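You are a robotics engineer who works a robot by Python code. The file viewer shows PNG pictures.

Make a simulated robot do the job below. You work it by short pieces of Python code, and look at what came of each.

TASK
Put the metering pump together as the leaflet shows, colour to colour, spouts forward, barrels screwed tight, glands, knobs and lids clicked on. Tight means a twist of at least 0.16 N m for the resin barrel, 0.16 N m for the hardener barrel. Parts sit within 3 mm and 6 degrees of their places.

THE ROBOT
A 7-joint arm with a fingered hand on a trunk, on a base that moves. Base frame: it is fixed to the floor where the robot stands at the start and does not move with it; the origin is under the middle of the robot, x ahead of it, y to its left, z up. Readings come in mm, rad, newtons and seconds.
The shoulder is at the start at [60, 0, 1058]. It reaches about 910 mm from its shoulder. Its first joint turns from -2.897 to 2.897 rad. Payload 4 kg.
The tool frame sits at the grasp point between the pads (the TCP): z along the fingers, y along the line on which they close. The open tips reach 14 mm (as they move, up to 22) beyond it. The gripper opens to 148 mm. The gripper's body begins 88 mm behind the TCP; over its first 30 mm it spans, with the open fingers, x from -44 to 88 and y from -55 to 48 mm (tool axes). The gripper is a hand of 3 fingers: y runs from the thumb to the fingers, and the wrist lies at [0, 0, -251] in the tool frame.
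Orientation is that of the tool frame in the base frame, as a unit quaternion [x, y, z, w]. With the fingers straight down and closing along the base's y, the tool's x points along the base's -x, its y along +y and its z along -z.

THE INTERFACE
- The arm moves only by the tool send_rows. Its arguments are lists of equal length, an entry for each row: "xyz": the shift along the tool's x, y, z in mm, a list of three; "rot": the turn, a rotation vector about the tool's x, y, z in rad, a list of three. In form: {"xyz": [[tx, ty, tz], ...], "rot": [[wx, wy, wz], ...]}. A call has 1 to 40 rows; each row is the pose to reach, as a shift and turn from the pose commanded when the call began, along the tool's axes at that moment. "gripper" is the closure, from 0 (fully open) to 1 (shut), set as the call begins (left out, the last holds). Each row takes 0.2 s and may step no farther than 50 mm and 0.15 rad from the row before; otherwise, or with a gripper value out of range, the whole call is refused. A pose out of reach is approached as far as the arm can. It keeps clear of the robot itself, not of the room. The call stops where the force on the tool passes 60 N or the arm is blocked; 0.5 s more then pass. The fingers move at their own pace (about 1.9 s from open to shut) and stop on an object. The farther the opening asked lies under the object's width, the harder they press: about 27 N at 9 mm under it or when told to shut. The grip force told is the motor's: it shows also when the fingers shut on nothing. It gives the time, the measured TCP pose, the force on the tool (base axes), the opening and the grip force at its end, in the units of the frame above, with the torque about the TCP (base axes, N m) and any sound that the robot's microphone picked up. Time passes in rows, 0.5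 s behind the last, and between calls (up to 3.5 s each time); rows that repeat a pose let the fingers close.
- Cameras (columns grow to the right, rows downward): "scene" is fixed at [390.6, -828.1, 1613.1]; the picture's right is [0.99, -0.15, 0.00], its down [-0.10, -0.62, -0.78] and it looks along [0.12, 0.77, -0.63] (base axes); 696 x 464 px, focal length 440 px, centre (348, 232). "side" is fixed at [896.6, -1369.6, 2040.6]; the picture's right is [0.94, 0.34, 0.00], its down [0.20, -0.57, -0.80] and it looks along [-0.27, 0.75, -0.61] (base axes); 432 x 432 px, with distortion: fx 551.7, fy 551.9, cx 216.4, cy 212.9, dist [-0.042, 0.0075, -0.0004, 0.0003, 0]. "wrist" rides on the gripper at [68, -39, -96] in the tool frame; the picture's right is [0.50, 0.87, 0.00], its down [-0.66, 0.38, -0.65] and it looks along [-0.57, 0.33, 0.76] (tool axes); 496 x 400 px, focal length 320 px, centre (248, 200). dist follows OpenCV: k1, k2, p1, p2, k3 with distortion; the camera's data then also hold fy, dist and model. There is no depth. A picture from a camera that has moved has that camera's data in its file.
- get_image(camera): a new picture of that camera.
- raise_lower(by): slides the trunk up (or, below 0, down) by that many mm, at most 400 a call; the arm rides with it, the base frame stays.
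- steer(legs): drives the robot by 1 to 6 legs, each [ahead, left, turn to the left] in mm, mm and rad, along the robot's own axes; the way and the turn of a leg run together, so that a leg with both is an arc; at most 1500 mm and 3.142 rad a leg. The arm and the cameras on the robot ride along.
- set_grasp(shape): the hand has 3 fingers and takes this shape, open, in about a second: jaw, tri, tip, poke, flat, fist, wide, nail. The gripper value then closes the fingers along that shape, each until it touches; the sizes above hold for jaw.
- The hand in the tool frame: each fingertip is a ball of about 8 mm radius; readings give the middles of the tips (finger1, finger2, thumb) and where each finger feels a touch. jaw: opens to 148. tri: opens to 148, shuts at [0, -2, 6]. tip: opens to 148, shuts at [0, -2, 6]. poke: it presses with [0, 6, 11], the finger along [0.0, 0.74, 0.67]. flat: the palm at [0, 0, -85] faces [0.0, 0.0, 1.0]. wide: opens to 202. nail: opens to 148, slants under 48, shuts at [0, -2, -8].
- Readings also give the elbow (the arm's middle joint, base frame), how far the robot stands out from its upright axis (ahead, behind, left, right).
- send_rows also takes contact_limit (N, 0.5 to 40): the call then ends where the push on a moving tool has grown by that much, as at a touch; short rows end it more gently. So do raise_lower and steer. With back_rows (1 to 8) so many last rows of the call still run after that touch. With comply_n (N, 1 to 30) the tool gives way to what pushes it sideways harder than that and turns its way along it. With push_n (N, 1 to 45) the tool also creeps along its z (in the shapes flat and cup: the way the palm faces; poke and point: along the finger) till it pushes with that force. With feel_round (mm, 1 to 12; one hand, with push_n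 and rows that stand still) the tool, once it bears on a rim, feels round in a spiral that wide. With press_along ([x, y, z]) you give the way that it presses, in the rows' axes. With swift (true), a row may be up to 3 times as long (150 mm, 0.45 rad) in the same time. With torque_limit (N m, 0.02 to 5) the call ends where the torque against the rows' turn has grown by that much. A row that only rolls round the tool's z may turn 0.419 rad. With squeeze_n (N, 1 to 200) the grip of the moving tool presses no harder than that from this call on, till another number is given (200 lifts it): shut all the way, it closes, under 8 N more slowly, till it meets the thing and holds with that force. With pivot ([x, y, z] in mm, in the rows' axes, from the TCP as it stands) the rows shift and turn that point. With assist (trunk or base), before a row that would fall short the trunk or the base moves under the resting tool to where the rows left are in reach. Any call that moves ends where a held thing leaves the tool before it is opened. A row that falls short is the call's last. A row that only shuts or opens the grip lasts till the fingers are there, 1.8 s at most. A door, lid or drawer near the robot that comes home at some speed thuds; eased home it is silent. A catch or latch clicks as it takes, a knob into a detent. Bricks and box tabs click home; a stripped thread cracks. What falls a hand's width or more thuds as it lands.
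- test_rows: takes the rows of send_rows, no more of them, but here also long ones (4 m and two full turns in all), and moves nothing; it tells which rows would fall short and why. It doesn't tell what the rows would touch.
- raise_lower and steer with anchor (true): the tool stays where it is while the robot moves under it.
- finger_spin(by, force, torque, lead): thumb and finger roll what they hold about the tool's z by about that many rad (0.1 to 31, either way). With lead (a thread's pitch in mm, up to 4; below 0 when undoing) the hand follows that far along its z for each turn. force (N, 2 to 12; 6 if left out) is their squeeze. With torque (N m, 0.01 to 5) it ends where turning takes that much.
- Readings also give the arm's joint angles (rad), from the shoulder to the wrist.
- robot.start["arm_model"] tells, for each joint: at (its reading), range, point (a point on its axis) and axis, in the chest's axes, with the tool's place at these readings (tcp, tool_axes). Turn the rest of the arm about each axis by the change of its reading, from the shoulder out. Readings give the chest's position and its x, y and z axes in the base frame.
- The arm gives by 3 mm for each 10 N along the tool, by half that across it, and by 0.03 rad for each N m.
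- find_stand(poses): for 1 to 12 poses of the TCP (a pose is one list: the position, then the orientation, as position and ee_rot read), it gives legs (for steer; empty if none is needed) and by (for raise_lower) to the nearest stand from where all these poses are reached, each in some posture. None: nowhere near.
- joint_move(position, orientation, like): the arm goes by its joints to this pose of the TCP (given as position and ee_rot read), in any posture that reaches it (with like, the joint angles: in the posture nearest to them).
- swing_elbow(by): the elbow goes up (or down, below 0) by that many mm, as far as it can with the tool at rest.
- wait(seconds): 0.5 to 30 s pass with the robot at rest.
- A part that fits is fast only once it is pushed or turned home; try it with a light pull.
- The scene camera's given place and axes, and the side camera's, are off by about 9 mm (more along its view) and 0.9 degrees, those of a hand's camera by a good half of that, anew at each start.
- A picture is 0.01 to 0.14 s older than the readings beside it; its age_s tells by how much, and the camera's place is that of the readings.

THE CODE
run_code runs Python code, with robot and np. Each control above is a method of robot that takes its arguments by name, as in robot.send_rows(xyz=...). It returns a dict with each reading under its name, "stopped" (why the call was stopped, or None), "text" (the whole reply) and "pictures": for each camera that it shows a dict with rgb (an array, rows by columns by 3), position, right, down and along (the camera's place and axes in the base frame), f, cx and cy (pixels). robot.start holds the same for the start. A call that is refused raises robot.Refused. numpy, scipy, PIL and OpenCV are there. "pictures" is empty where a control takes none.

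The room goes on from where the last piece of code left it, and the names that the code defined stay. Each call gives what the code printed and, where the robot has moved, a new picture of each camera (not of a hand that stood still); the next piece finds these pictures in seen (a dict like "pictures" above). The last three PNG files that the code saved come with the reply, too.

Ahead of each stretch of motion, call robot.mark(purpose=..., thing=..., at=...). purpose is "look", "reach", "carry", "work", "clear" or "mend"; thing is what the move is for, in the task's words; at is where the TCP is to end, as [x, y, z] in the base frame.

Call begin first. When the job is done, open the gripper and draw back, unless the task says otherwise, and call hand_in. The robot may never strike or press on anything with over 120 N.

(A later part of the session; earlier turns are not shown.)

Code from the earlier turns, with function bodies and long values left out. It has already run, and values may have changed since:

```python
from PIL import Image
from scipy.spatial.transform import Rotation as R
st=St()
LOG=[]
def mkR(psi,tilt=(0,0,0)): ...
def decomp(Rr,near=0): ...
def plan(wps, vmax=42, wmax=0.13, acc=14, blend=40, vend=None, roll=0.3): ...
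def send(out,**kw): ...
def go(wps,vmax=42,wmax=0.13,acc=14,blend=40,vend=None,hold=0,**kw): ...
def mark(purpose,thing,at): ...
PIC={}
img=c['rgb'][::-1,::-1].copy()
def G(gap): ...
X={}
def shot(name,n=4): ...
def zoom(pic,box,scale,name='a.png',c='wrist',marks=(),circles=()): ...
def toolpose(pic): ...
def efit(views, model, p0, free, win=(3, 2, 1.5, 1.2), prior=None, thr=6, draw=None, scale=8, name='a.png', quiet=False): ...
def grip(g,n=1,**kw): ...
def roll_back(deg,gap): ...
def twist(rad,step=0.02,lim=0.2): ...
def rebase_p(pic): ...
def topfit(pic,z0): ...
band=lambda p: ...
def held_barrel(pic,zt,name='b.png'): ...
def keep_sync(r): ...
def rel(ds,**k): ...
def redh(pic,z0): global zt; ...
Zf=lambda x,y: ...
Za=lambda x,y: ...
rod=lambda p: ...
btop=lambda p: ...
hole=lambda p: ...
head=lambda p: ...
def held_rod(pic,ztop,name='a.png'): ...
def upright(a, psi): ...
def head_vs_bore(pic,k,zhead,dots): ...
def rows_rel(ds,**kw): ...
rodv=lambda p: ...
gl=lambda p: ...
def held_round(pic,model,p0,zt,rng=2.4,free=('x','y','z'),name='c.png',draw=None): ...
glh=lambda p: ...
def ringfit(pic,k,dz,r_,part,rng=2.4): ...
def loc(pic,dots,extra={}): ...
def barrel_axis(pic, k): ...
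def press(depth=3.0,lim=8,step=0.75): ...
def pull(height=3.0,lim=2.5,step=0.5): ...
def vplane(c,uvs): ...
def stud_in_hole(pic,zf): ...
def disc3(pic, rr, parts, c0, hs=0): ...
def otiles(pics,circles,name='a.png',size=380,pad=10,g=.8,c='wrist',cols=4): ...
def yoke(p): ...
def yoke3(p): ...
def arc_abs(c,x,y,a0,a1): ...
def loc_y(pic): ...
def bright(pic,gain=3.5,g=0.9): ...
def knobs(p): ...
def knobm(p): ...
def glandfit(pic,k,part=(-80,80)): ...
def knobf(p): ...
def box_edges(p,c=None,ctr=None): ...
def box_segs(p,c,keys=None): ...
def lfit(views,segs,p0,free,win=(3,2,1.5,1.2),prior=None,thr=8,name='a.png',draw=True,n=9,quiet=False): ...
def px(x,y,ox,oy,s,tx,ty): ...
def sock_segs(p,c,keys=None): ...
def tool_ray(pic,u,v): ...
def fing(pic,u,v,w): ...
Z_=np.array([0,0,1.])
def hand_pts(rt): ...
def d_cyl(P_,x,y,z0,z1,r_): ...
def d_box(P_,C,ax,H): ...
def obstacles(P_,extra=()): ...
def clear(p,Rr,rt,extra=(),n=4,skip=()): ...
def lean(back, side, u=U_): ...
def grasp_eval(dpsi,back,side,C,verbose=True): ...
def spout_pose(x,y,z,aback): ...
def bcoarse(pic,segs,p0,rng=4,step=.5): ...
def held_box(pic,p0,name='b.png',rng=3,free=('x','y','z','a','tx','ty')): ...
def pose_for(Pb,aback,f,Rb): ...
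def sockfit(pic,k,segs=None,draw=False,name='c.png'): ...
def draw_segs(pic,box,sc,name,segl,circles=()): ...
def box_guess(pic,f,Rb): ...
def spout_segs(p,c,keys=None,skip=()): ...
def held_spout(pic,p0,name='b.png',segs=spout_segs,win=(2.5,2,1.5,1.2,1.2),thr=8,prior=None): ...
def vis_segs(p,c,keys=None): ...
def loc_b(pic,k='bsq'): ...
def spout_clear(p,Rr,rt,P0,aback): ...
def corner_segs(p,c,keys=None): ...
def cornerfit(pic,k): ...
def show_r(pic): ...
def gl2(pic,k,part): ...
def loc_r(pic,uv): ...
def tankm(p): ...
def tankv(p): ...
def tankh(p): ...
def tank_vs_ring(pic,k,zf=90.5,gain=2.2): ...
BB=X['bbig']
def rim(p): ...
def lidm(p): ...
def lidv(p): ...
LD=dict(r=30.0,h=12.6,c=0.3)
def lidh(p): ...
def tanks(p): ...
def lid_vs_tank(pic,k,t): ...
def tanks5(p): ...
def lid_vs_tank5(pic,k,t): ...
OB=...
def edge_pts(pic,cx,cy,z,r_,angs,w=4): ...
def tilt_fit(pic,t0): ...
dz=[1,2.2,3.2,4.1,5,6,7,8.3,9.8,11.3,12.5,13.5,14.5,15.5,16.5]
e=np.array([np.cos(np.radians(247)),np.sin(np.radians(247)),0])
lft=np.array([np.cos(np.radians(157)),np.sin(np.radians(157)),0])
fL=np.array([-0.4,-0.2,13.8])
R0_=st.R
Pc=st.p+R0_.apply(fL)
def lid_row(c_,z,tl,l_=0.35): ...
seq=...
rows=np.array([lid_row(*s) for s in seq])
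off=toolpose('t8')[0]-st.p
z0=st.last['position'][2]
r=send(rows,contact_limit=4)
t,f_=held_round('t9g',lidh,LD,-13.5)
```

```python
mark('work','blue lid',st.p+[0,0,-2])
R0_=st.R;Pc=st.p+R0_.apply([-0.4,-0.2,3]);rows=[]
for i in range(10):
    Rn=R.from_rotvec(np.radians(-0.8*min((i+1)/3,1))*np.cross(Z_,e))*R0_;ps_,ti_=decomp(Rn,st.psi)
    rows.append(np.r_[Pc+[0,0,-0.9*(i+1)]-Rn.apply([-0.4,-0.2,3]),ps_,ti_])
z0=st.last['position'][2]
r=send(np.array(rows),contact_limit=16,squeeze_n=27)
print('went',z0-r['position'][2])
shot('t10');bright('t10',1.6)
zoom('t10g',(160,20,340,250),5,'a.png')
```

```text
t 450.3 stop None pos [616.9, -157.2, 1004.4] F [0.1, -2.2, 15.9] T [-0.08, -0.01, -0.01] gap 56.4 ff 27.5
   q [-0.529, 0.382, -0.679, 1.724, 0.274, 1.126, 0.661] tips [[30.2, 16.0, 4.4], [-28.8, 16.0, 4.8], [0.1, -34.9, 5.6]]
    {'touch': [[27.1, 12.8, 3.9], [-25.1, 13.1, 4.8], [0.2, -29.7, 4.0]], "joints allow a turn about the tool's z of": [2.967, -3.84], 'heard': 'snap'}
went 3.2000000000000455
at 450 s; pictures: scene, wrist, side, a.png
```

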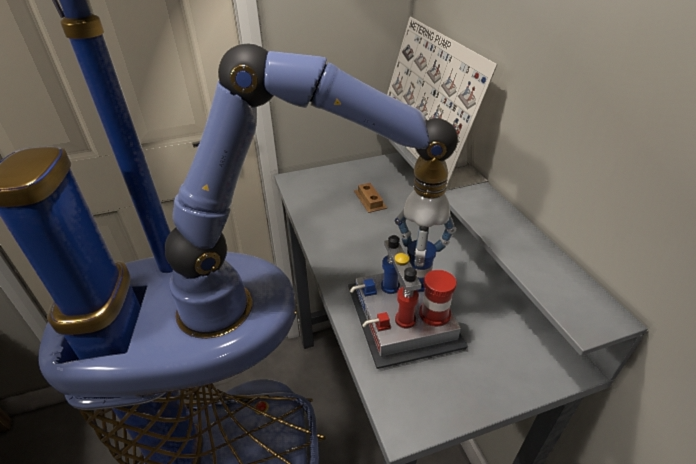

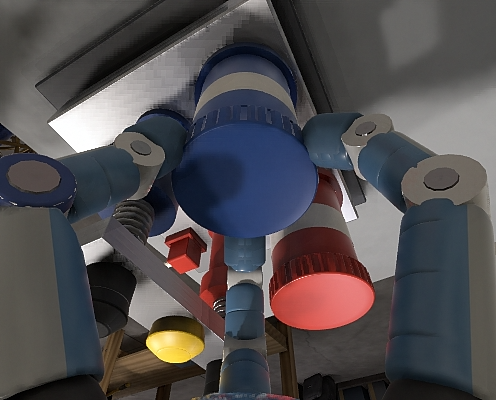

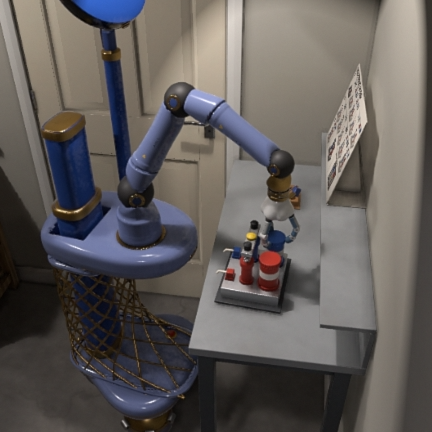

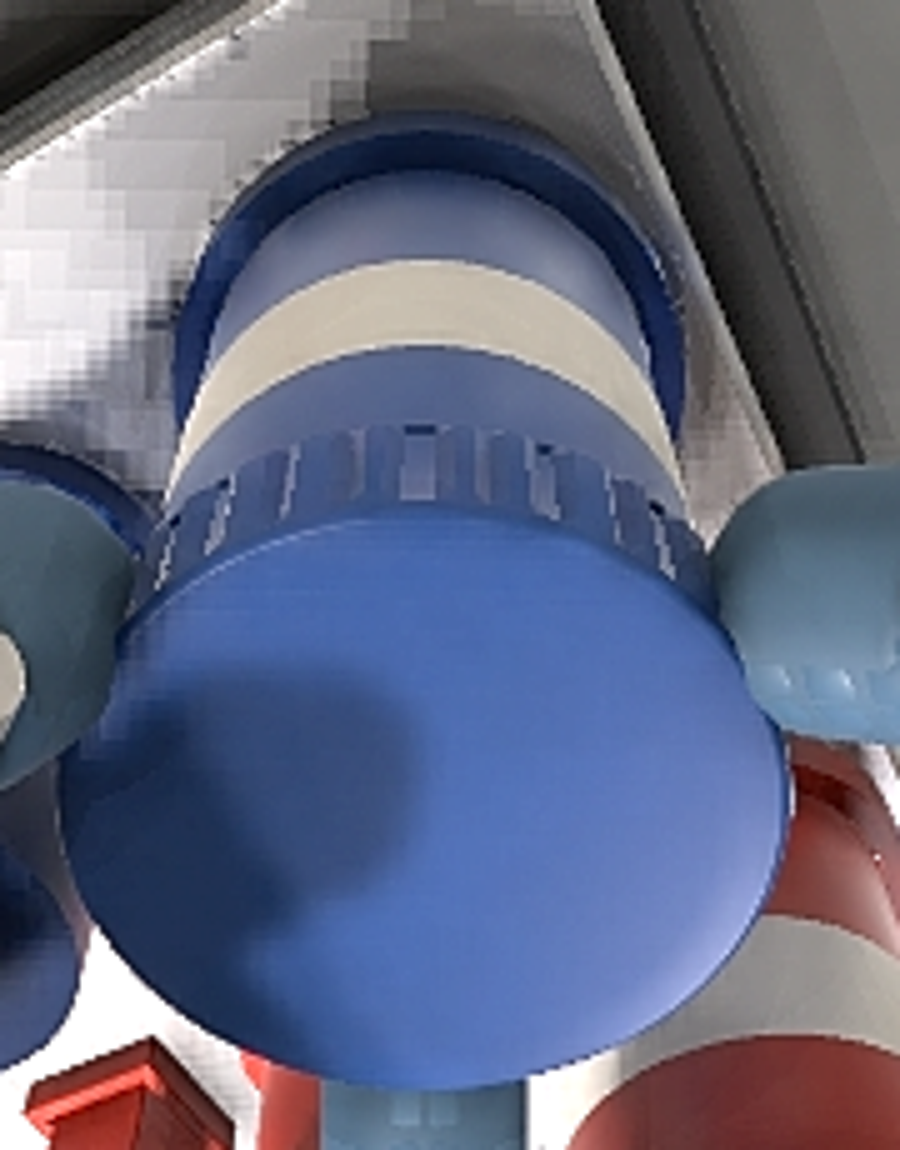

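```python
z0=st.last['position'][2]
r=rows_rel([[0,-0.3,z] for z in (2.5,5,7,8.5,9.5,10.3,11)]);print('rose',r['position'][2]-z0)
shot('t11');bright('t11',1.6)
im=np.concatenate([PIC['t10g']['wrist']['rgb'][30:160,170:320],PIC['t11g']['wrist']['rgb'][30:160,170:320]],1)
Image.fromarray(im).resize((im.shape[1]*5,im.shape[0]*5),Image.BICUBIC).save('b.png')
```

```text
t 451.9 stop None pos [617.0, -158.3, 1007.3] F [-0.5, -0.1, -0.9] T [-0.1, 0.0, 0.01] gap 56.1 ff 27.2
   q [-0.529, 0.377, -0.681, 1.714, 0.267, 1.143, 0.663] tips [[30.2, 16.0, 4.4], [-28.9, 14.9, 5.4], [0.1, -34.9, 5.6]]
    {'touch': [[26.2, 13.1, 3.6], [-26.3, 12.5, 5.6], [0.1, -29.8, 3.1]], "joints allow a turn about the tool's z of": [2.967, -3.84]}
rose 2.8999999999999773
at 452 s; pictures: scene, wrist, side, b.png
```

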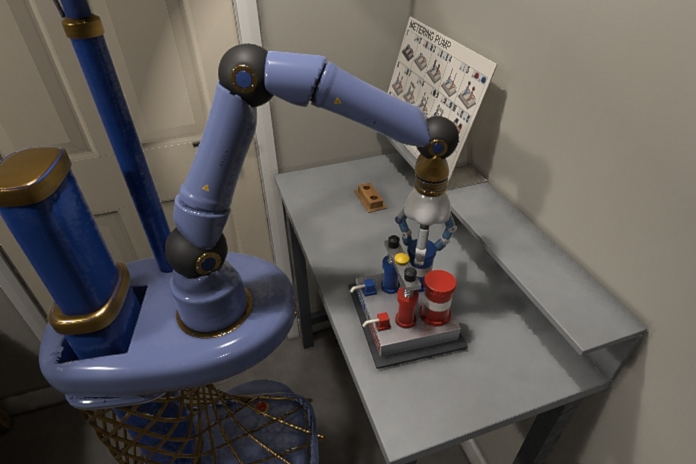

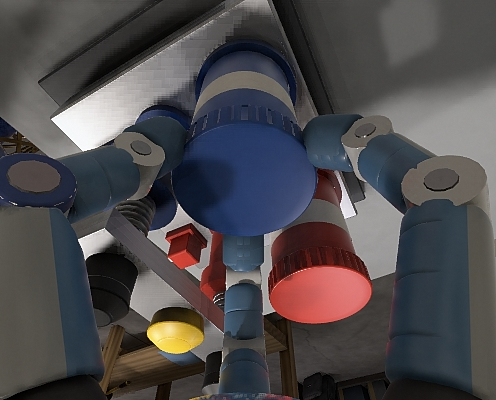

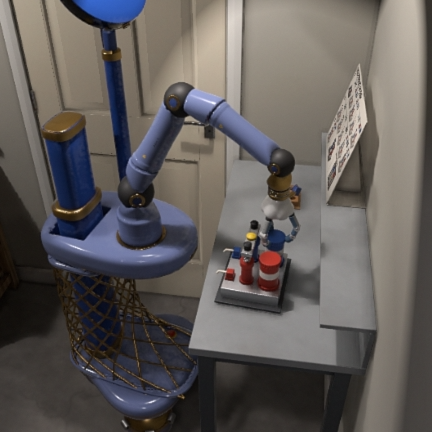

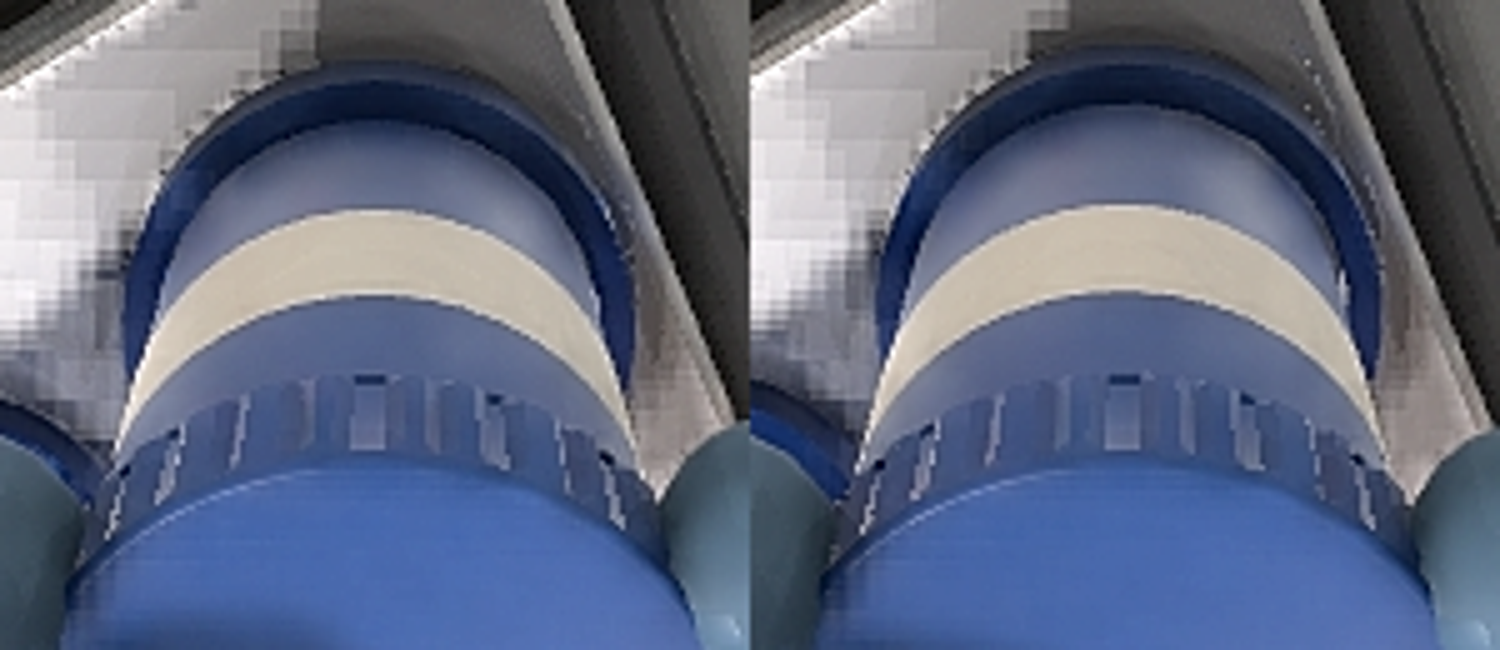

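```python
r=press(6,4,0.8)
p0=st.p.copy();END=np.array([560,10,1130.])
mark('clear','blue lid',END)
r=grip(G(74))
shot('t12');bright('t12',1.6)
p0=st.p.copy()
wps=[(p0+[0,0,50],st.psi,np.zeros(3)),(p0+[-2,50,100],st.psi,np.zeros(3)),(END,st.psi,np.zeros(3))]
out=plan(wps,acc=12,blend=[22,40])
print([clear(o[:3],mkR(o[3],o[4:]),45,OB[:3]+[('bt',(*BB[:2],908,1006,30))],n=1)[0] for o in out])
r=go(wps,acc=12,blend=[22,40])
shot('u1');bright('u1',1.3)
Image.fromarray(PIC['u1g']['wrist']['rgb']).resize((1240,1000),Image.BICUBIC).save('a.png')
zoom('u1',(335,220,485,375),7,'b.png',c='scene')
zoom('u1',(205,205,305,320),9,'c.png',c='side')
```

```text
t 454.1 stop stopped in row 8: the force on the tool changed by as much as was asked; the commanded pose now lies on the row's line, as far along as the tool got pos [618.2, -159.0, 1005.7] F [-1.2, -1.0, 0.1] T [-0.07, -0.02, 0.01] gap 56.1 ff 27.2
   q [-0.527, 0.379, -0.677, 1.721, 0.269, 1.133, 0.663] tips [[30.2, 16.0, 4.4], [-28.9, 14.9, 5.4], [0.1, -34.9, 5.6]]
    {'touch': [[25.5, 13.1, 4.4], [-26.2, 12.4, 5.5], [-0.5, -30.2, 3.6]], "joints allow a turn about the tool's z of": [2.967, -3.84], 'stopped in row 8': "the force on the tool changed by as much as was asked; the commanded pose now lies on the row's line, as far along as the tool got"}
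  press went 1.6
t 455.2 stop None pos [618.1, -158.8, 1005.4] F [0.1, -0.1, 0.1] T [0.01, 0.03, 0.04] gap 73.6 ff 0.0
   q [-0.525, 0.379, -0.677, 1.721, 0.272, 1.134, 0.66] tips [[38.0, 21.8, 5.2], [-39.0, 21.9, 6.2], [0.7, -44.9, 6.0]]
    {'mean force': [0.08, 0.12, 0.88], "joints allow a turn about the tool's z of": [2.967, -3.84]}
[(6.4, 'bt', 'th'), (13.1, 'button', 'f2'), (31.0, 'button', 'f2'), (43.4, 'bknob', 'f2'), (59.7, 'bknob', 'f2'), (80.6, 'bknob', 'f2'), (103.3, 'bknob', 'f2'), (120.5, 'bknob', 'f2'), (129.6, 'bknob', 'f2')]
t 457.5 stop None pos [562.5, 11.2, 1128.5] F [-0.2, -0.2, 0.1] T [0.02, -0.01, 0.0] gap 73.1 ff 0.0
   q [-0.871, 0.218, -0.564, 1.501, 0.119, 1.461, 1.199] tips [[38.0, 21.8, 5.2], [-39.0, 21.9, 6.2], [0.7, -44.9, 6.0]]
    {"joints allow a turn about the tool's z of": [1.92, -4.189]}
at 457 s; pictures: scene, wrist, side, a.png, b.png, c.png
```

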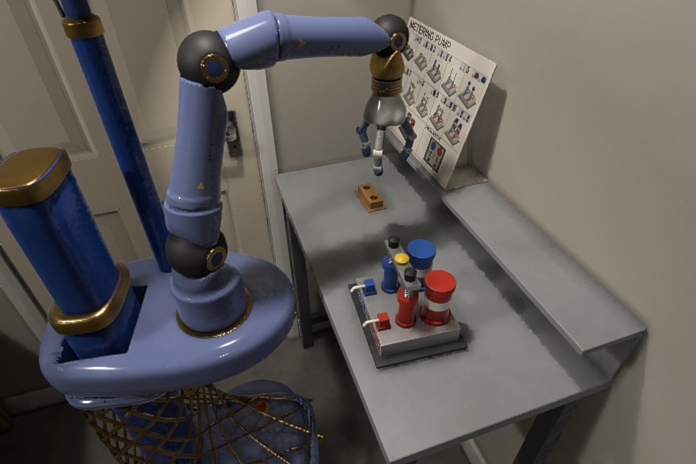

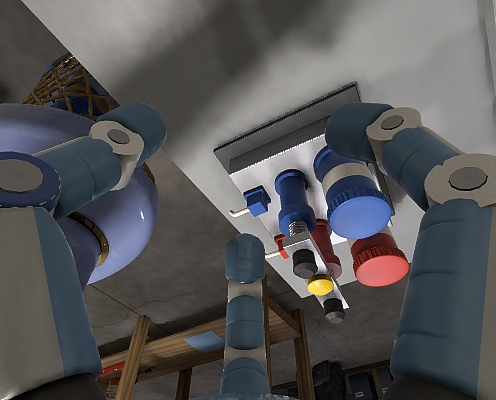

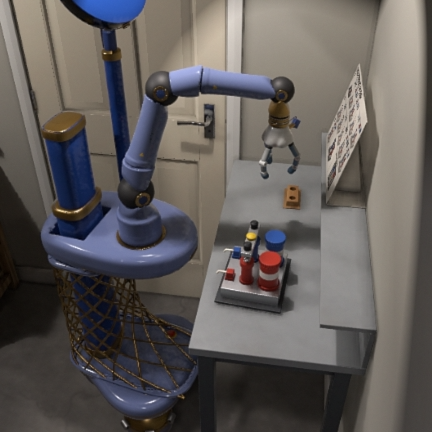

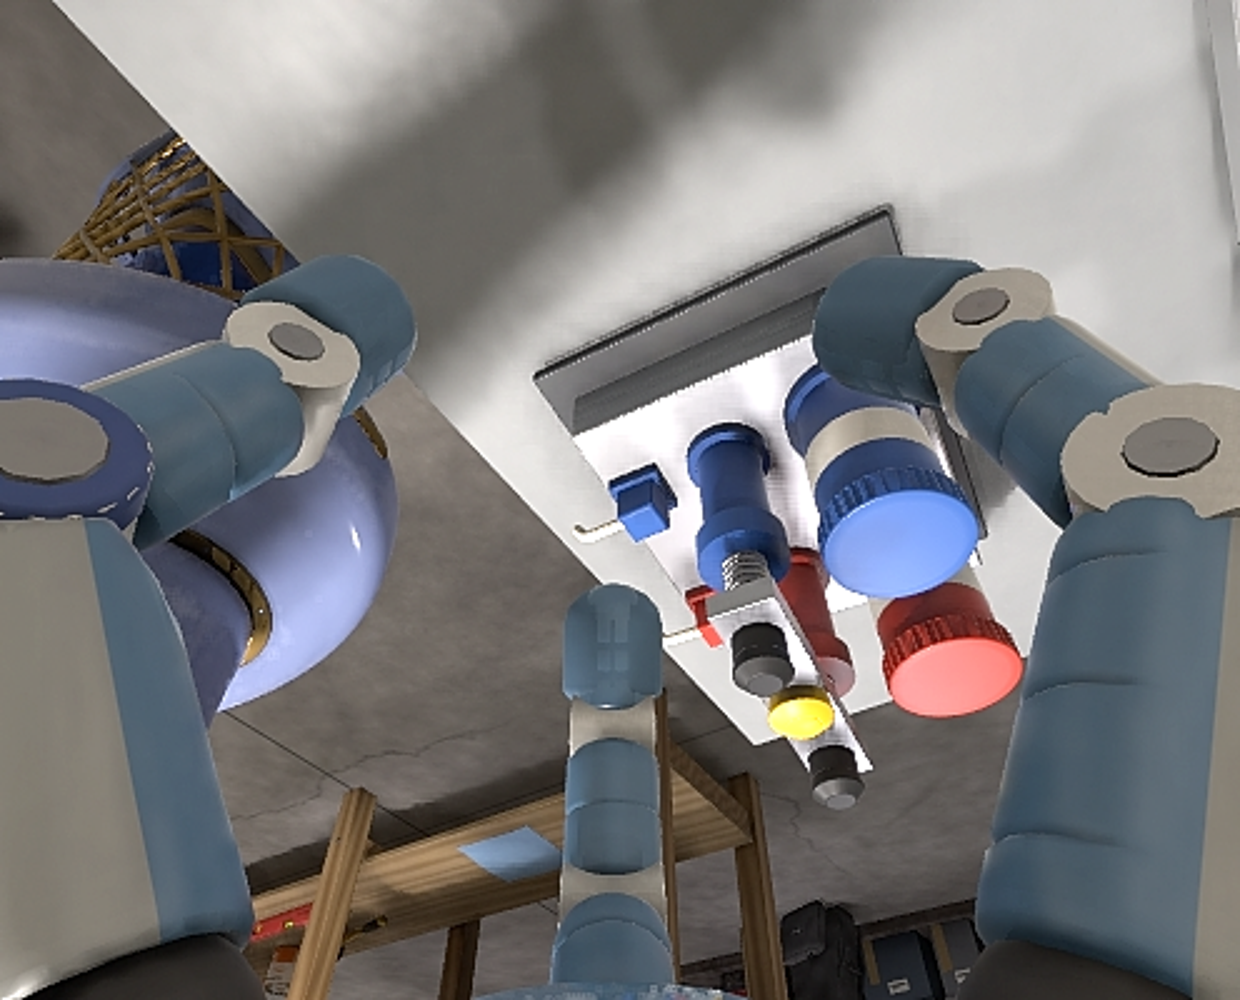

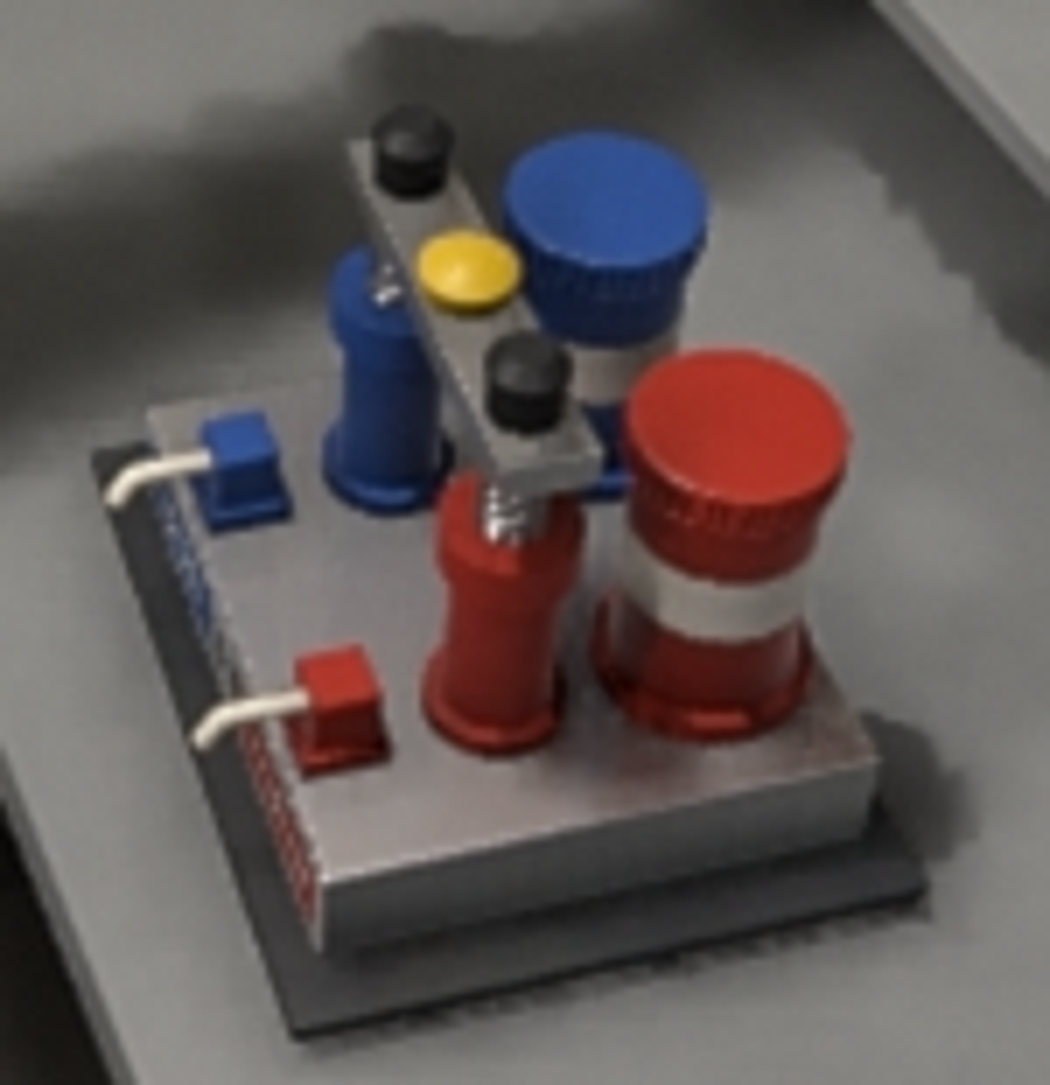

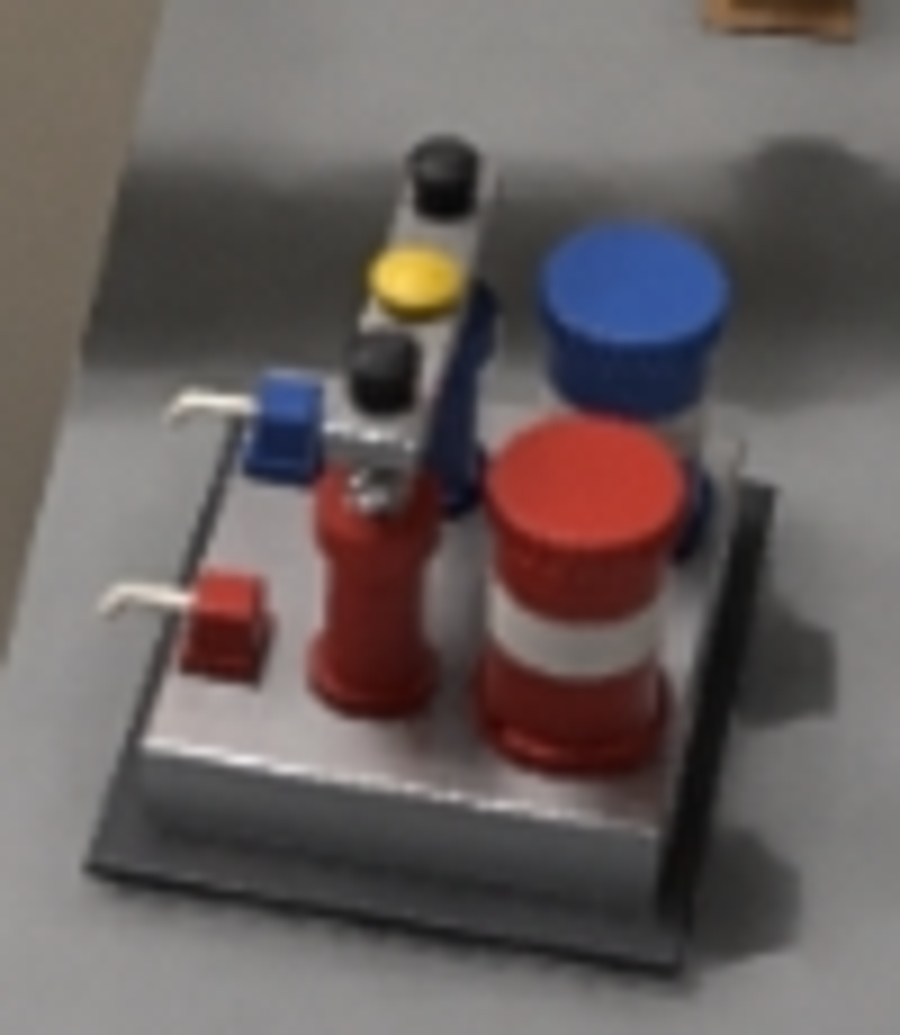

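```python
V=[('u1g','wrist'),('u1','scene'),('u1','side')]
for k in ('bbig','rbig'):
    m=lambda p:[(p['x'],p['y'],p['z'],29.7,(80,280))]
    q=efit(V,m,dict(x=X[k][0],y=X[k][1],z=1006.3),['x','y','z'],win=(2,1.5,1.2),draw=False,quiet=True);print('lid',k,round(q['x']-X[k][0],1),round(q['y']-X[k][1],1),round(q['z'],1))
for k in ('bmid','rmid'):
    m=lambda p:[(p['x'],p['y'],p['z']+16.8,11.88,(80,280)),(p['x'],p['y'],p['z'],10.8,(-70,70))]
    q=efit(V,m,dict(x=X[k][0],y=X[k][1],z=1027.5),['x','y','z'],win=(2,1.5,1.2),draw=False,quiet=True);print('knob',k,round(q['x']-X[k][0],1),round(q['y']-X[k][1],1),round(q['z'],1))
a=PIC['start']['scene']['rgb'][140:464,260:660];b=PIC['u1']['scene']['rgb'][140:464,260:660]
Image.fromarray(np.concatenate([a,b],1)).resize((1600,648),Image.BICUBIC).save('a.png')
Image.fromarray(img).resize((img.shape[1]*3,img.shape[0]*3),Image.BICUBIC).save('b.png')
zoom('u1g',(220,140,420,335),6,'c.png',circles=[(*X['bbig'][:2],1006.3,29.7),(*X['rbig'][:2],1006.3,29.7),(*X['bmid'][:2],1050,6.95),(*X['rmid'][:2],1050,6.95)])
print(sorted({str(l.get('heard')) for l in LOG}), max(np.linalg.norm(l['ft_force']) for l in LOG))
```

```text
lid bbig -0.1 -0.1 1006.8
lid rbig 0.2 -1.2 1006.6
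knob bmid 0.9 -0.6 1029.4
knob rmid 0.0 -1.2 1029.3
['None', 'snap'] 16.319620093617374
at 457 s; pictures: a.png, b.png, c.png
```

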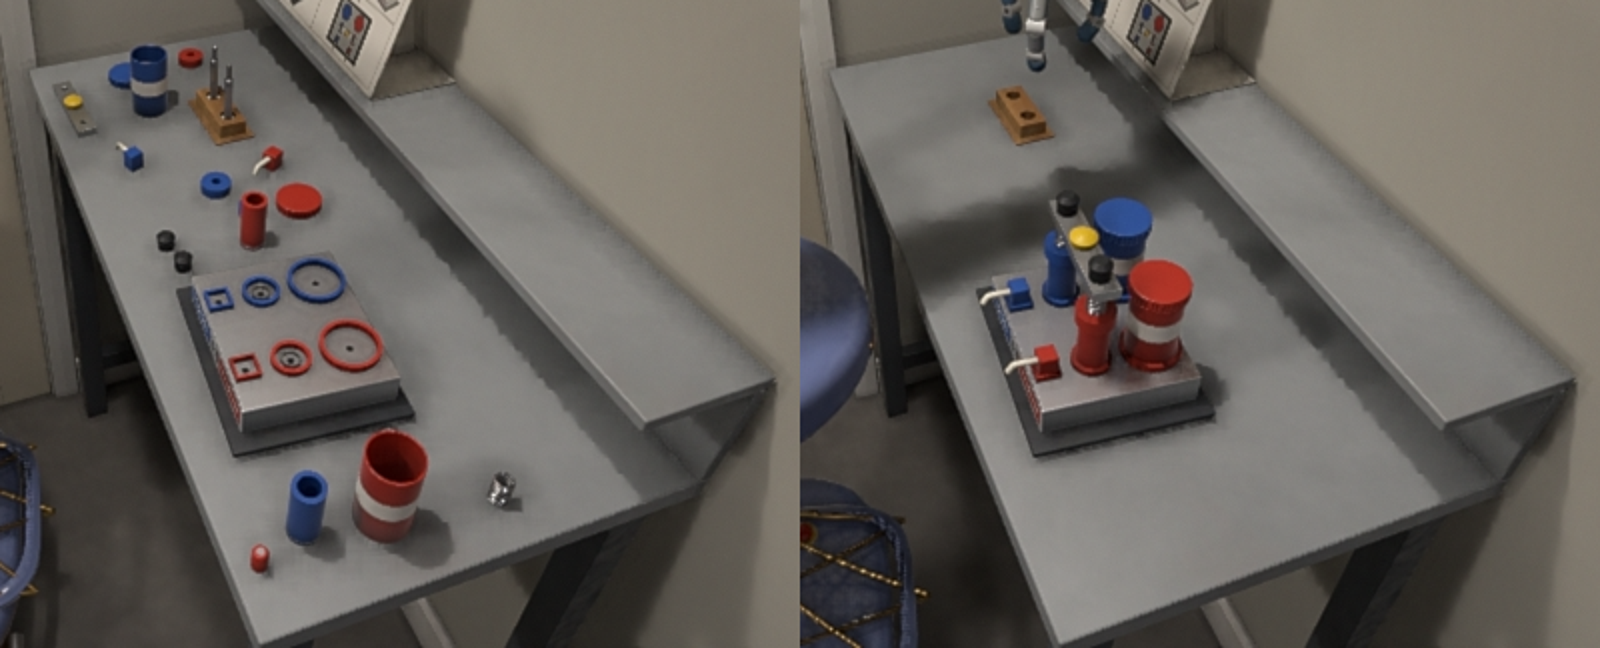

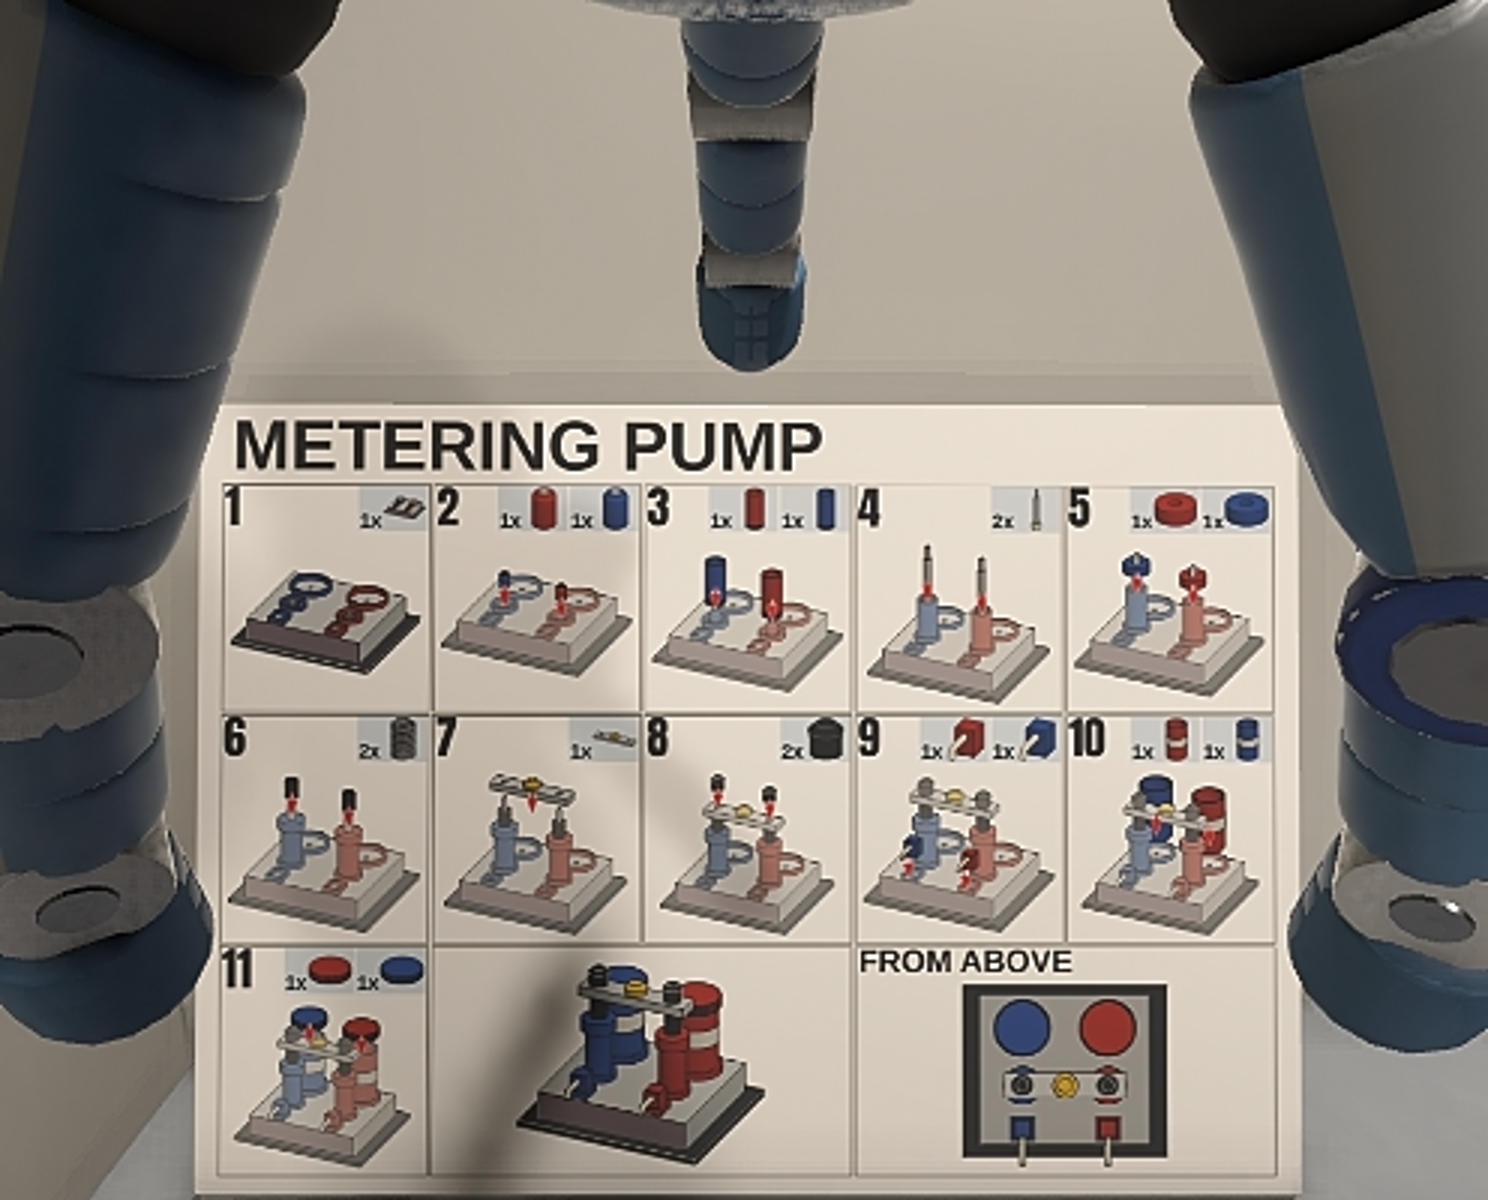

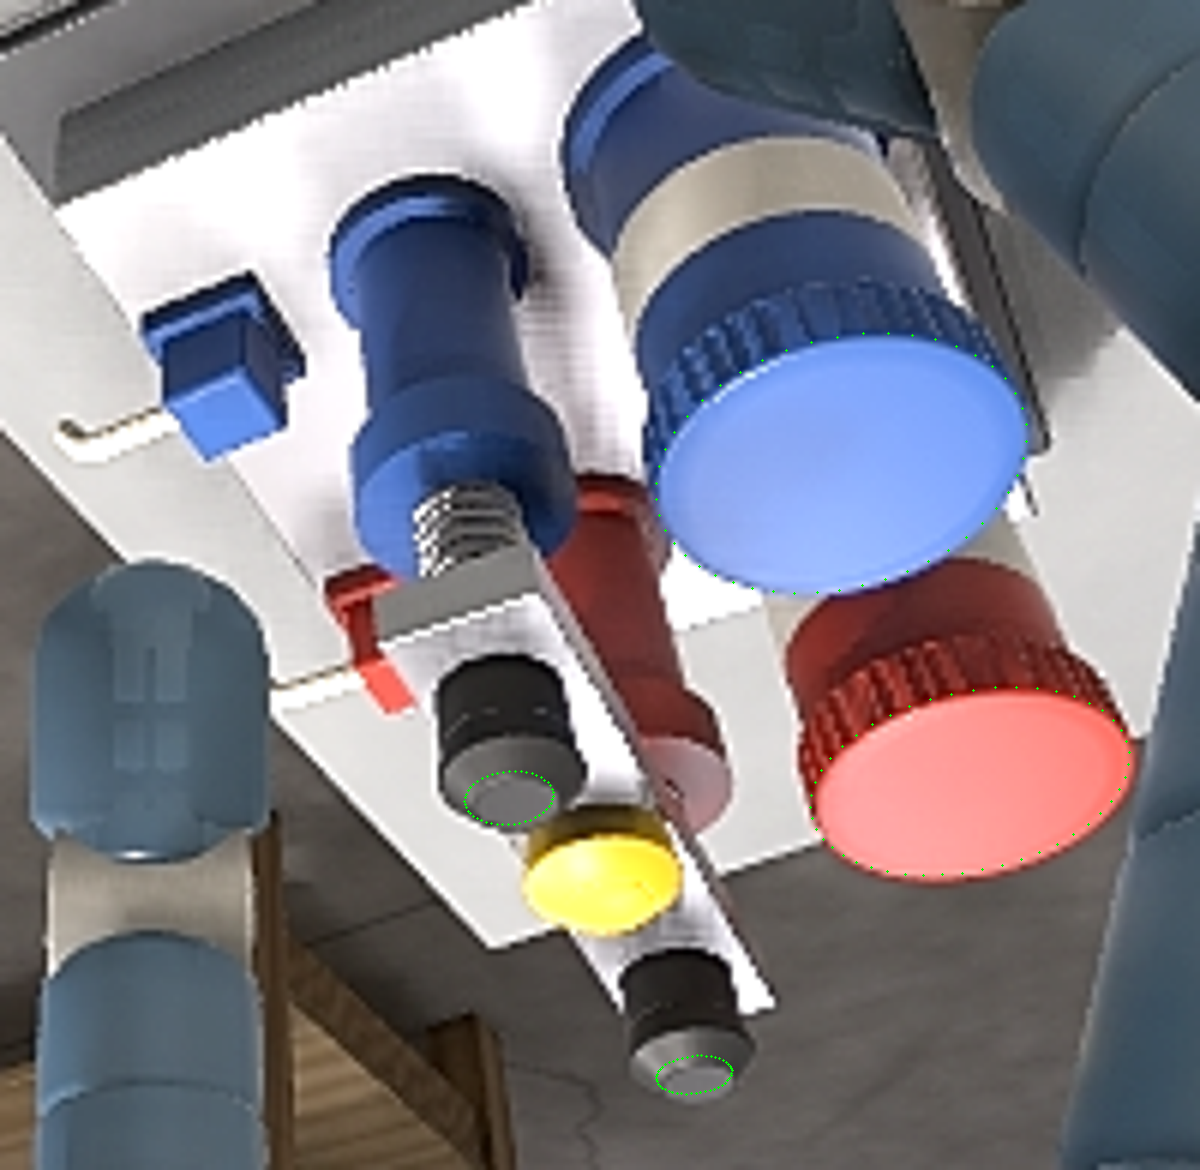

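Request:
hand_in()

```text
Handed in.
```

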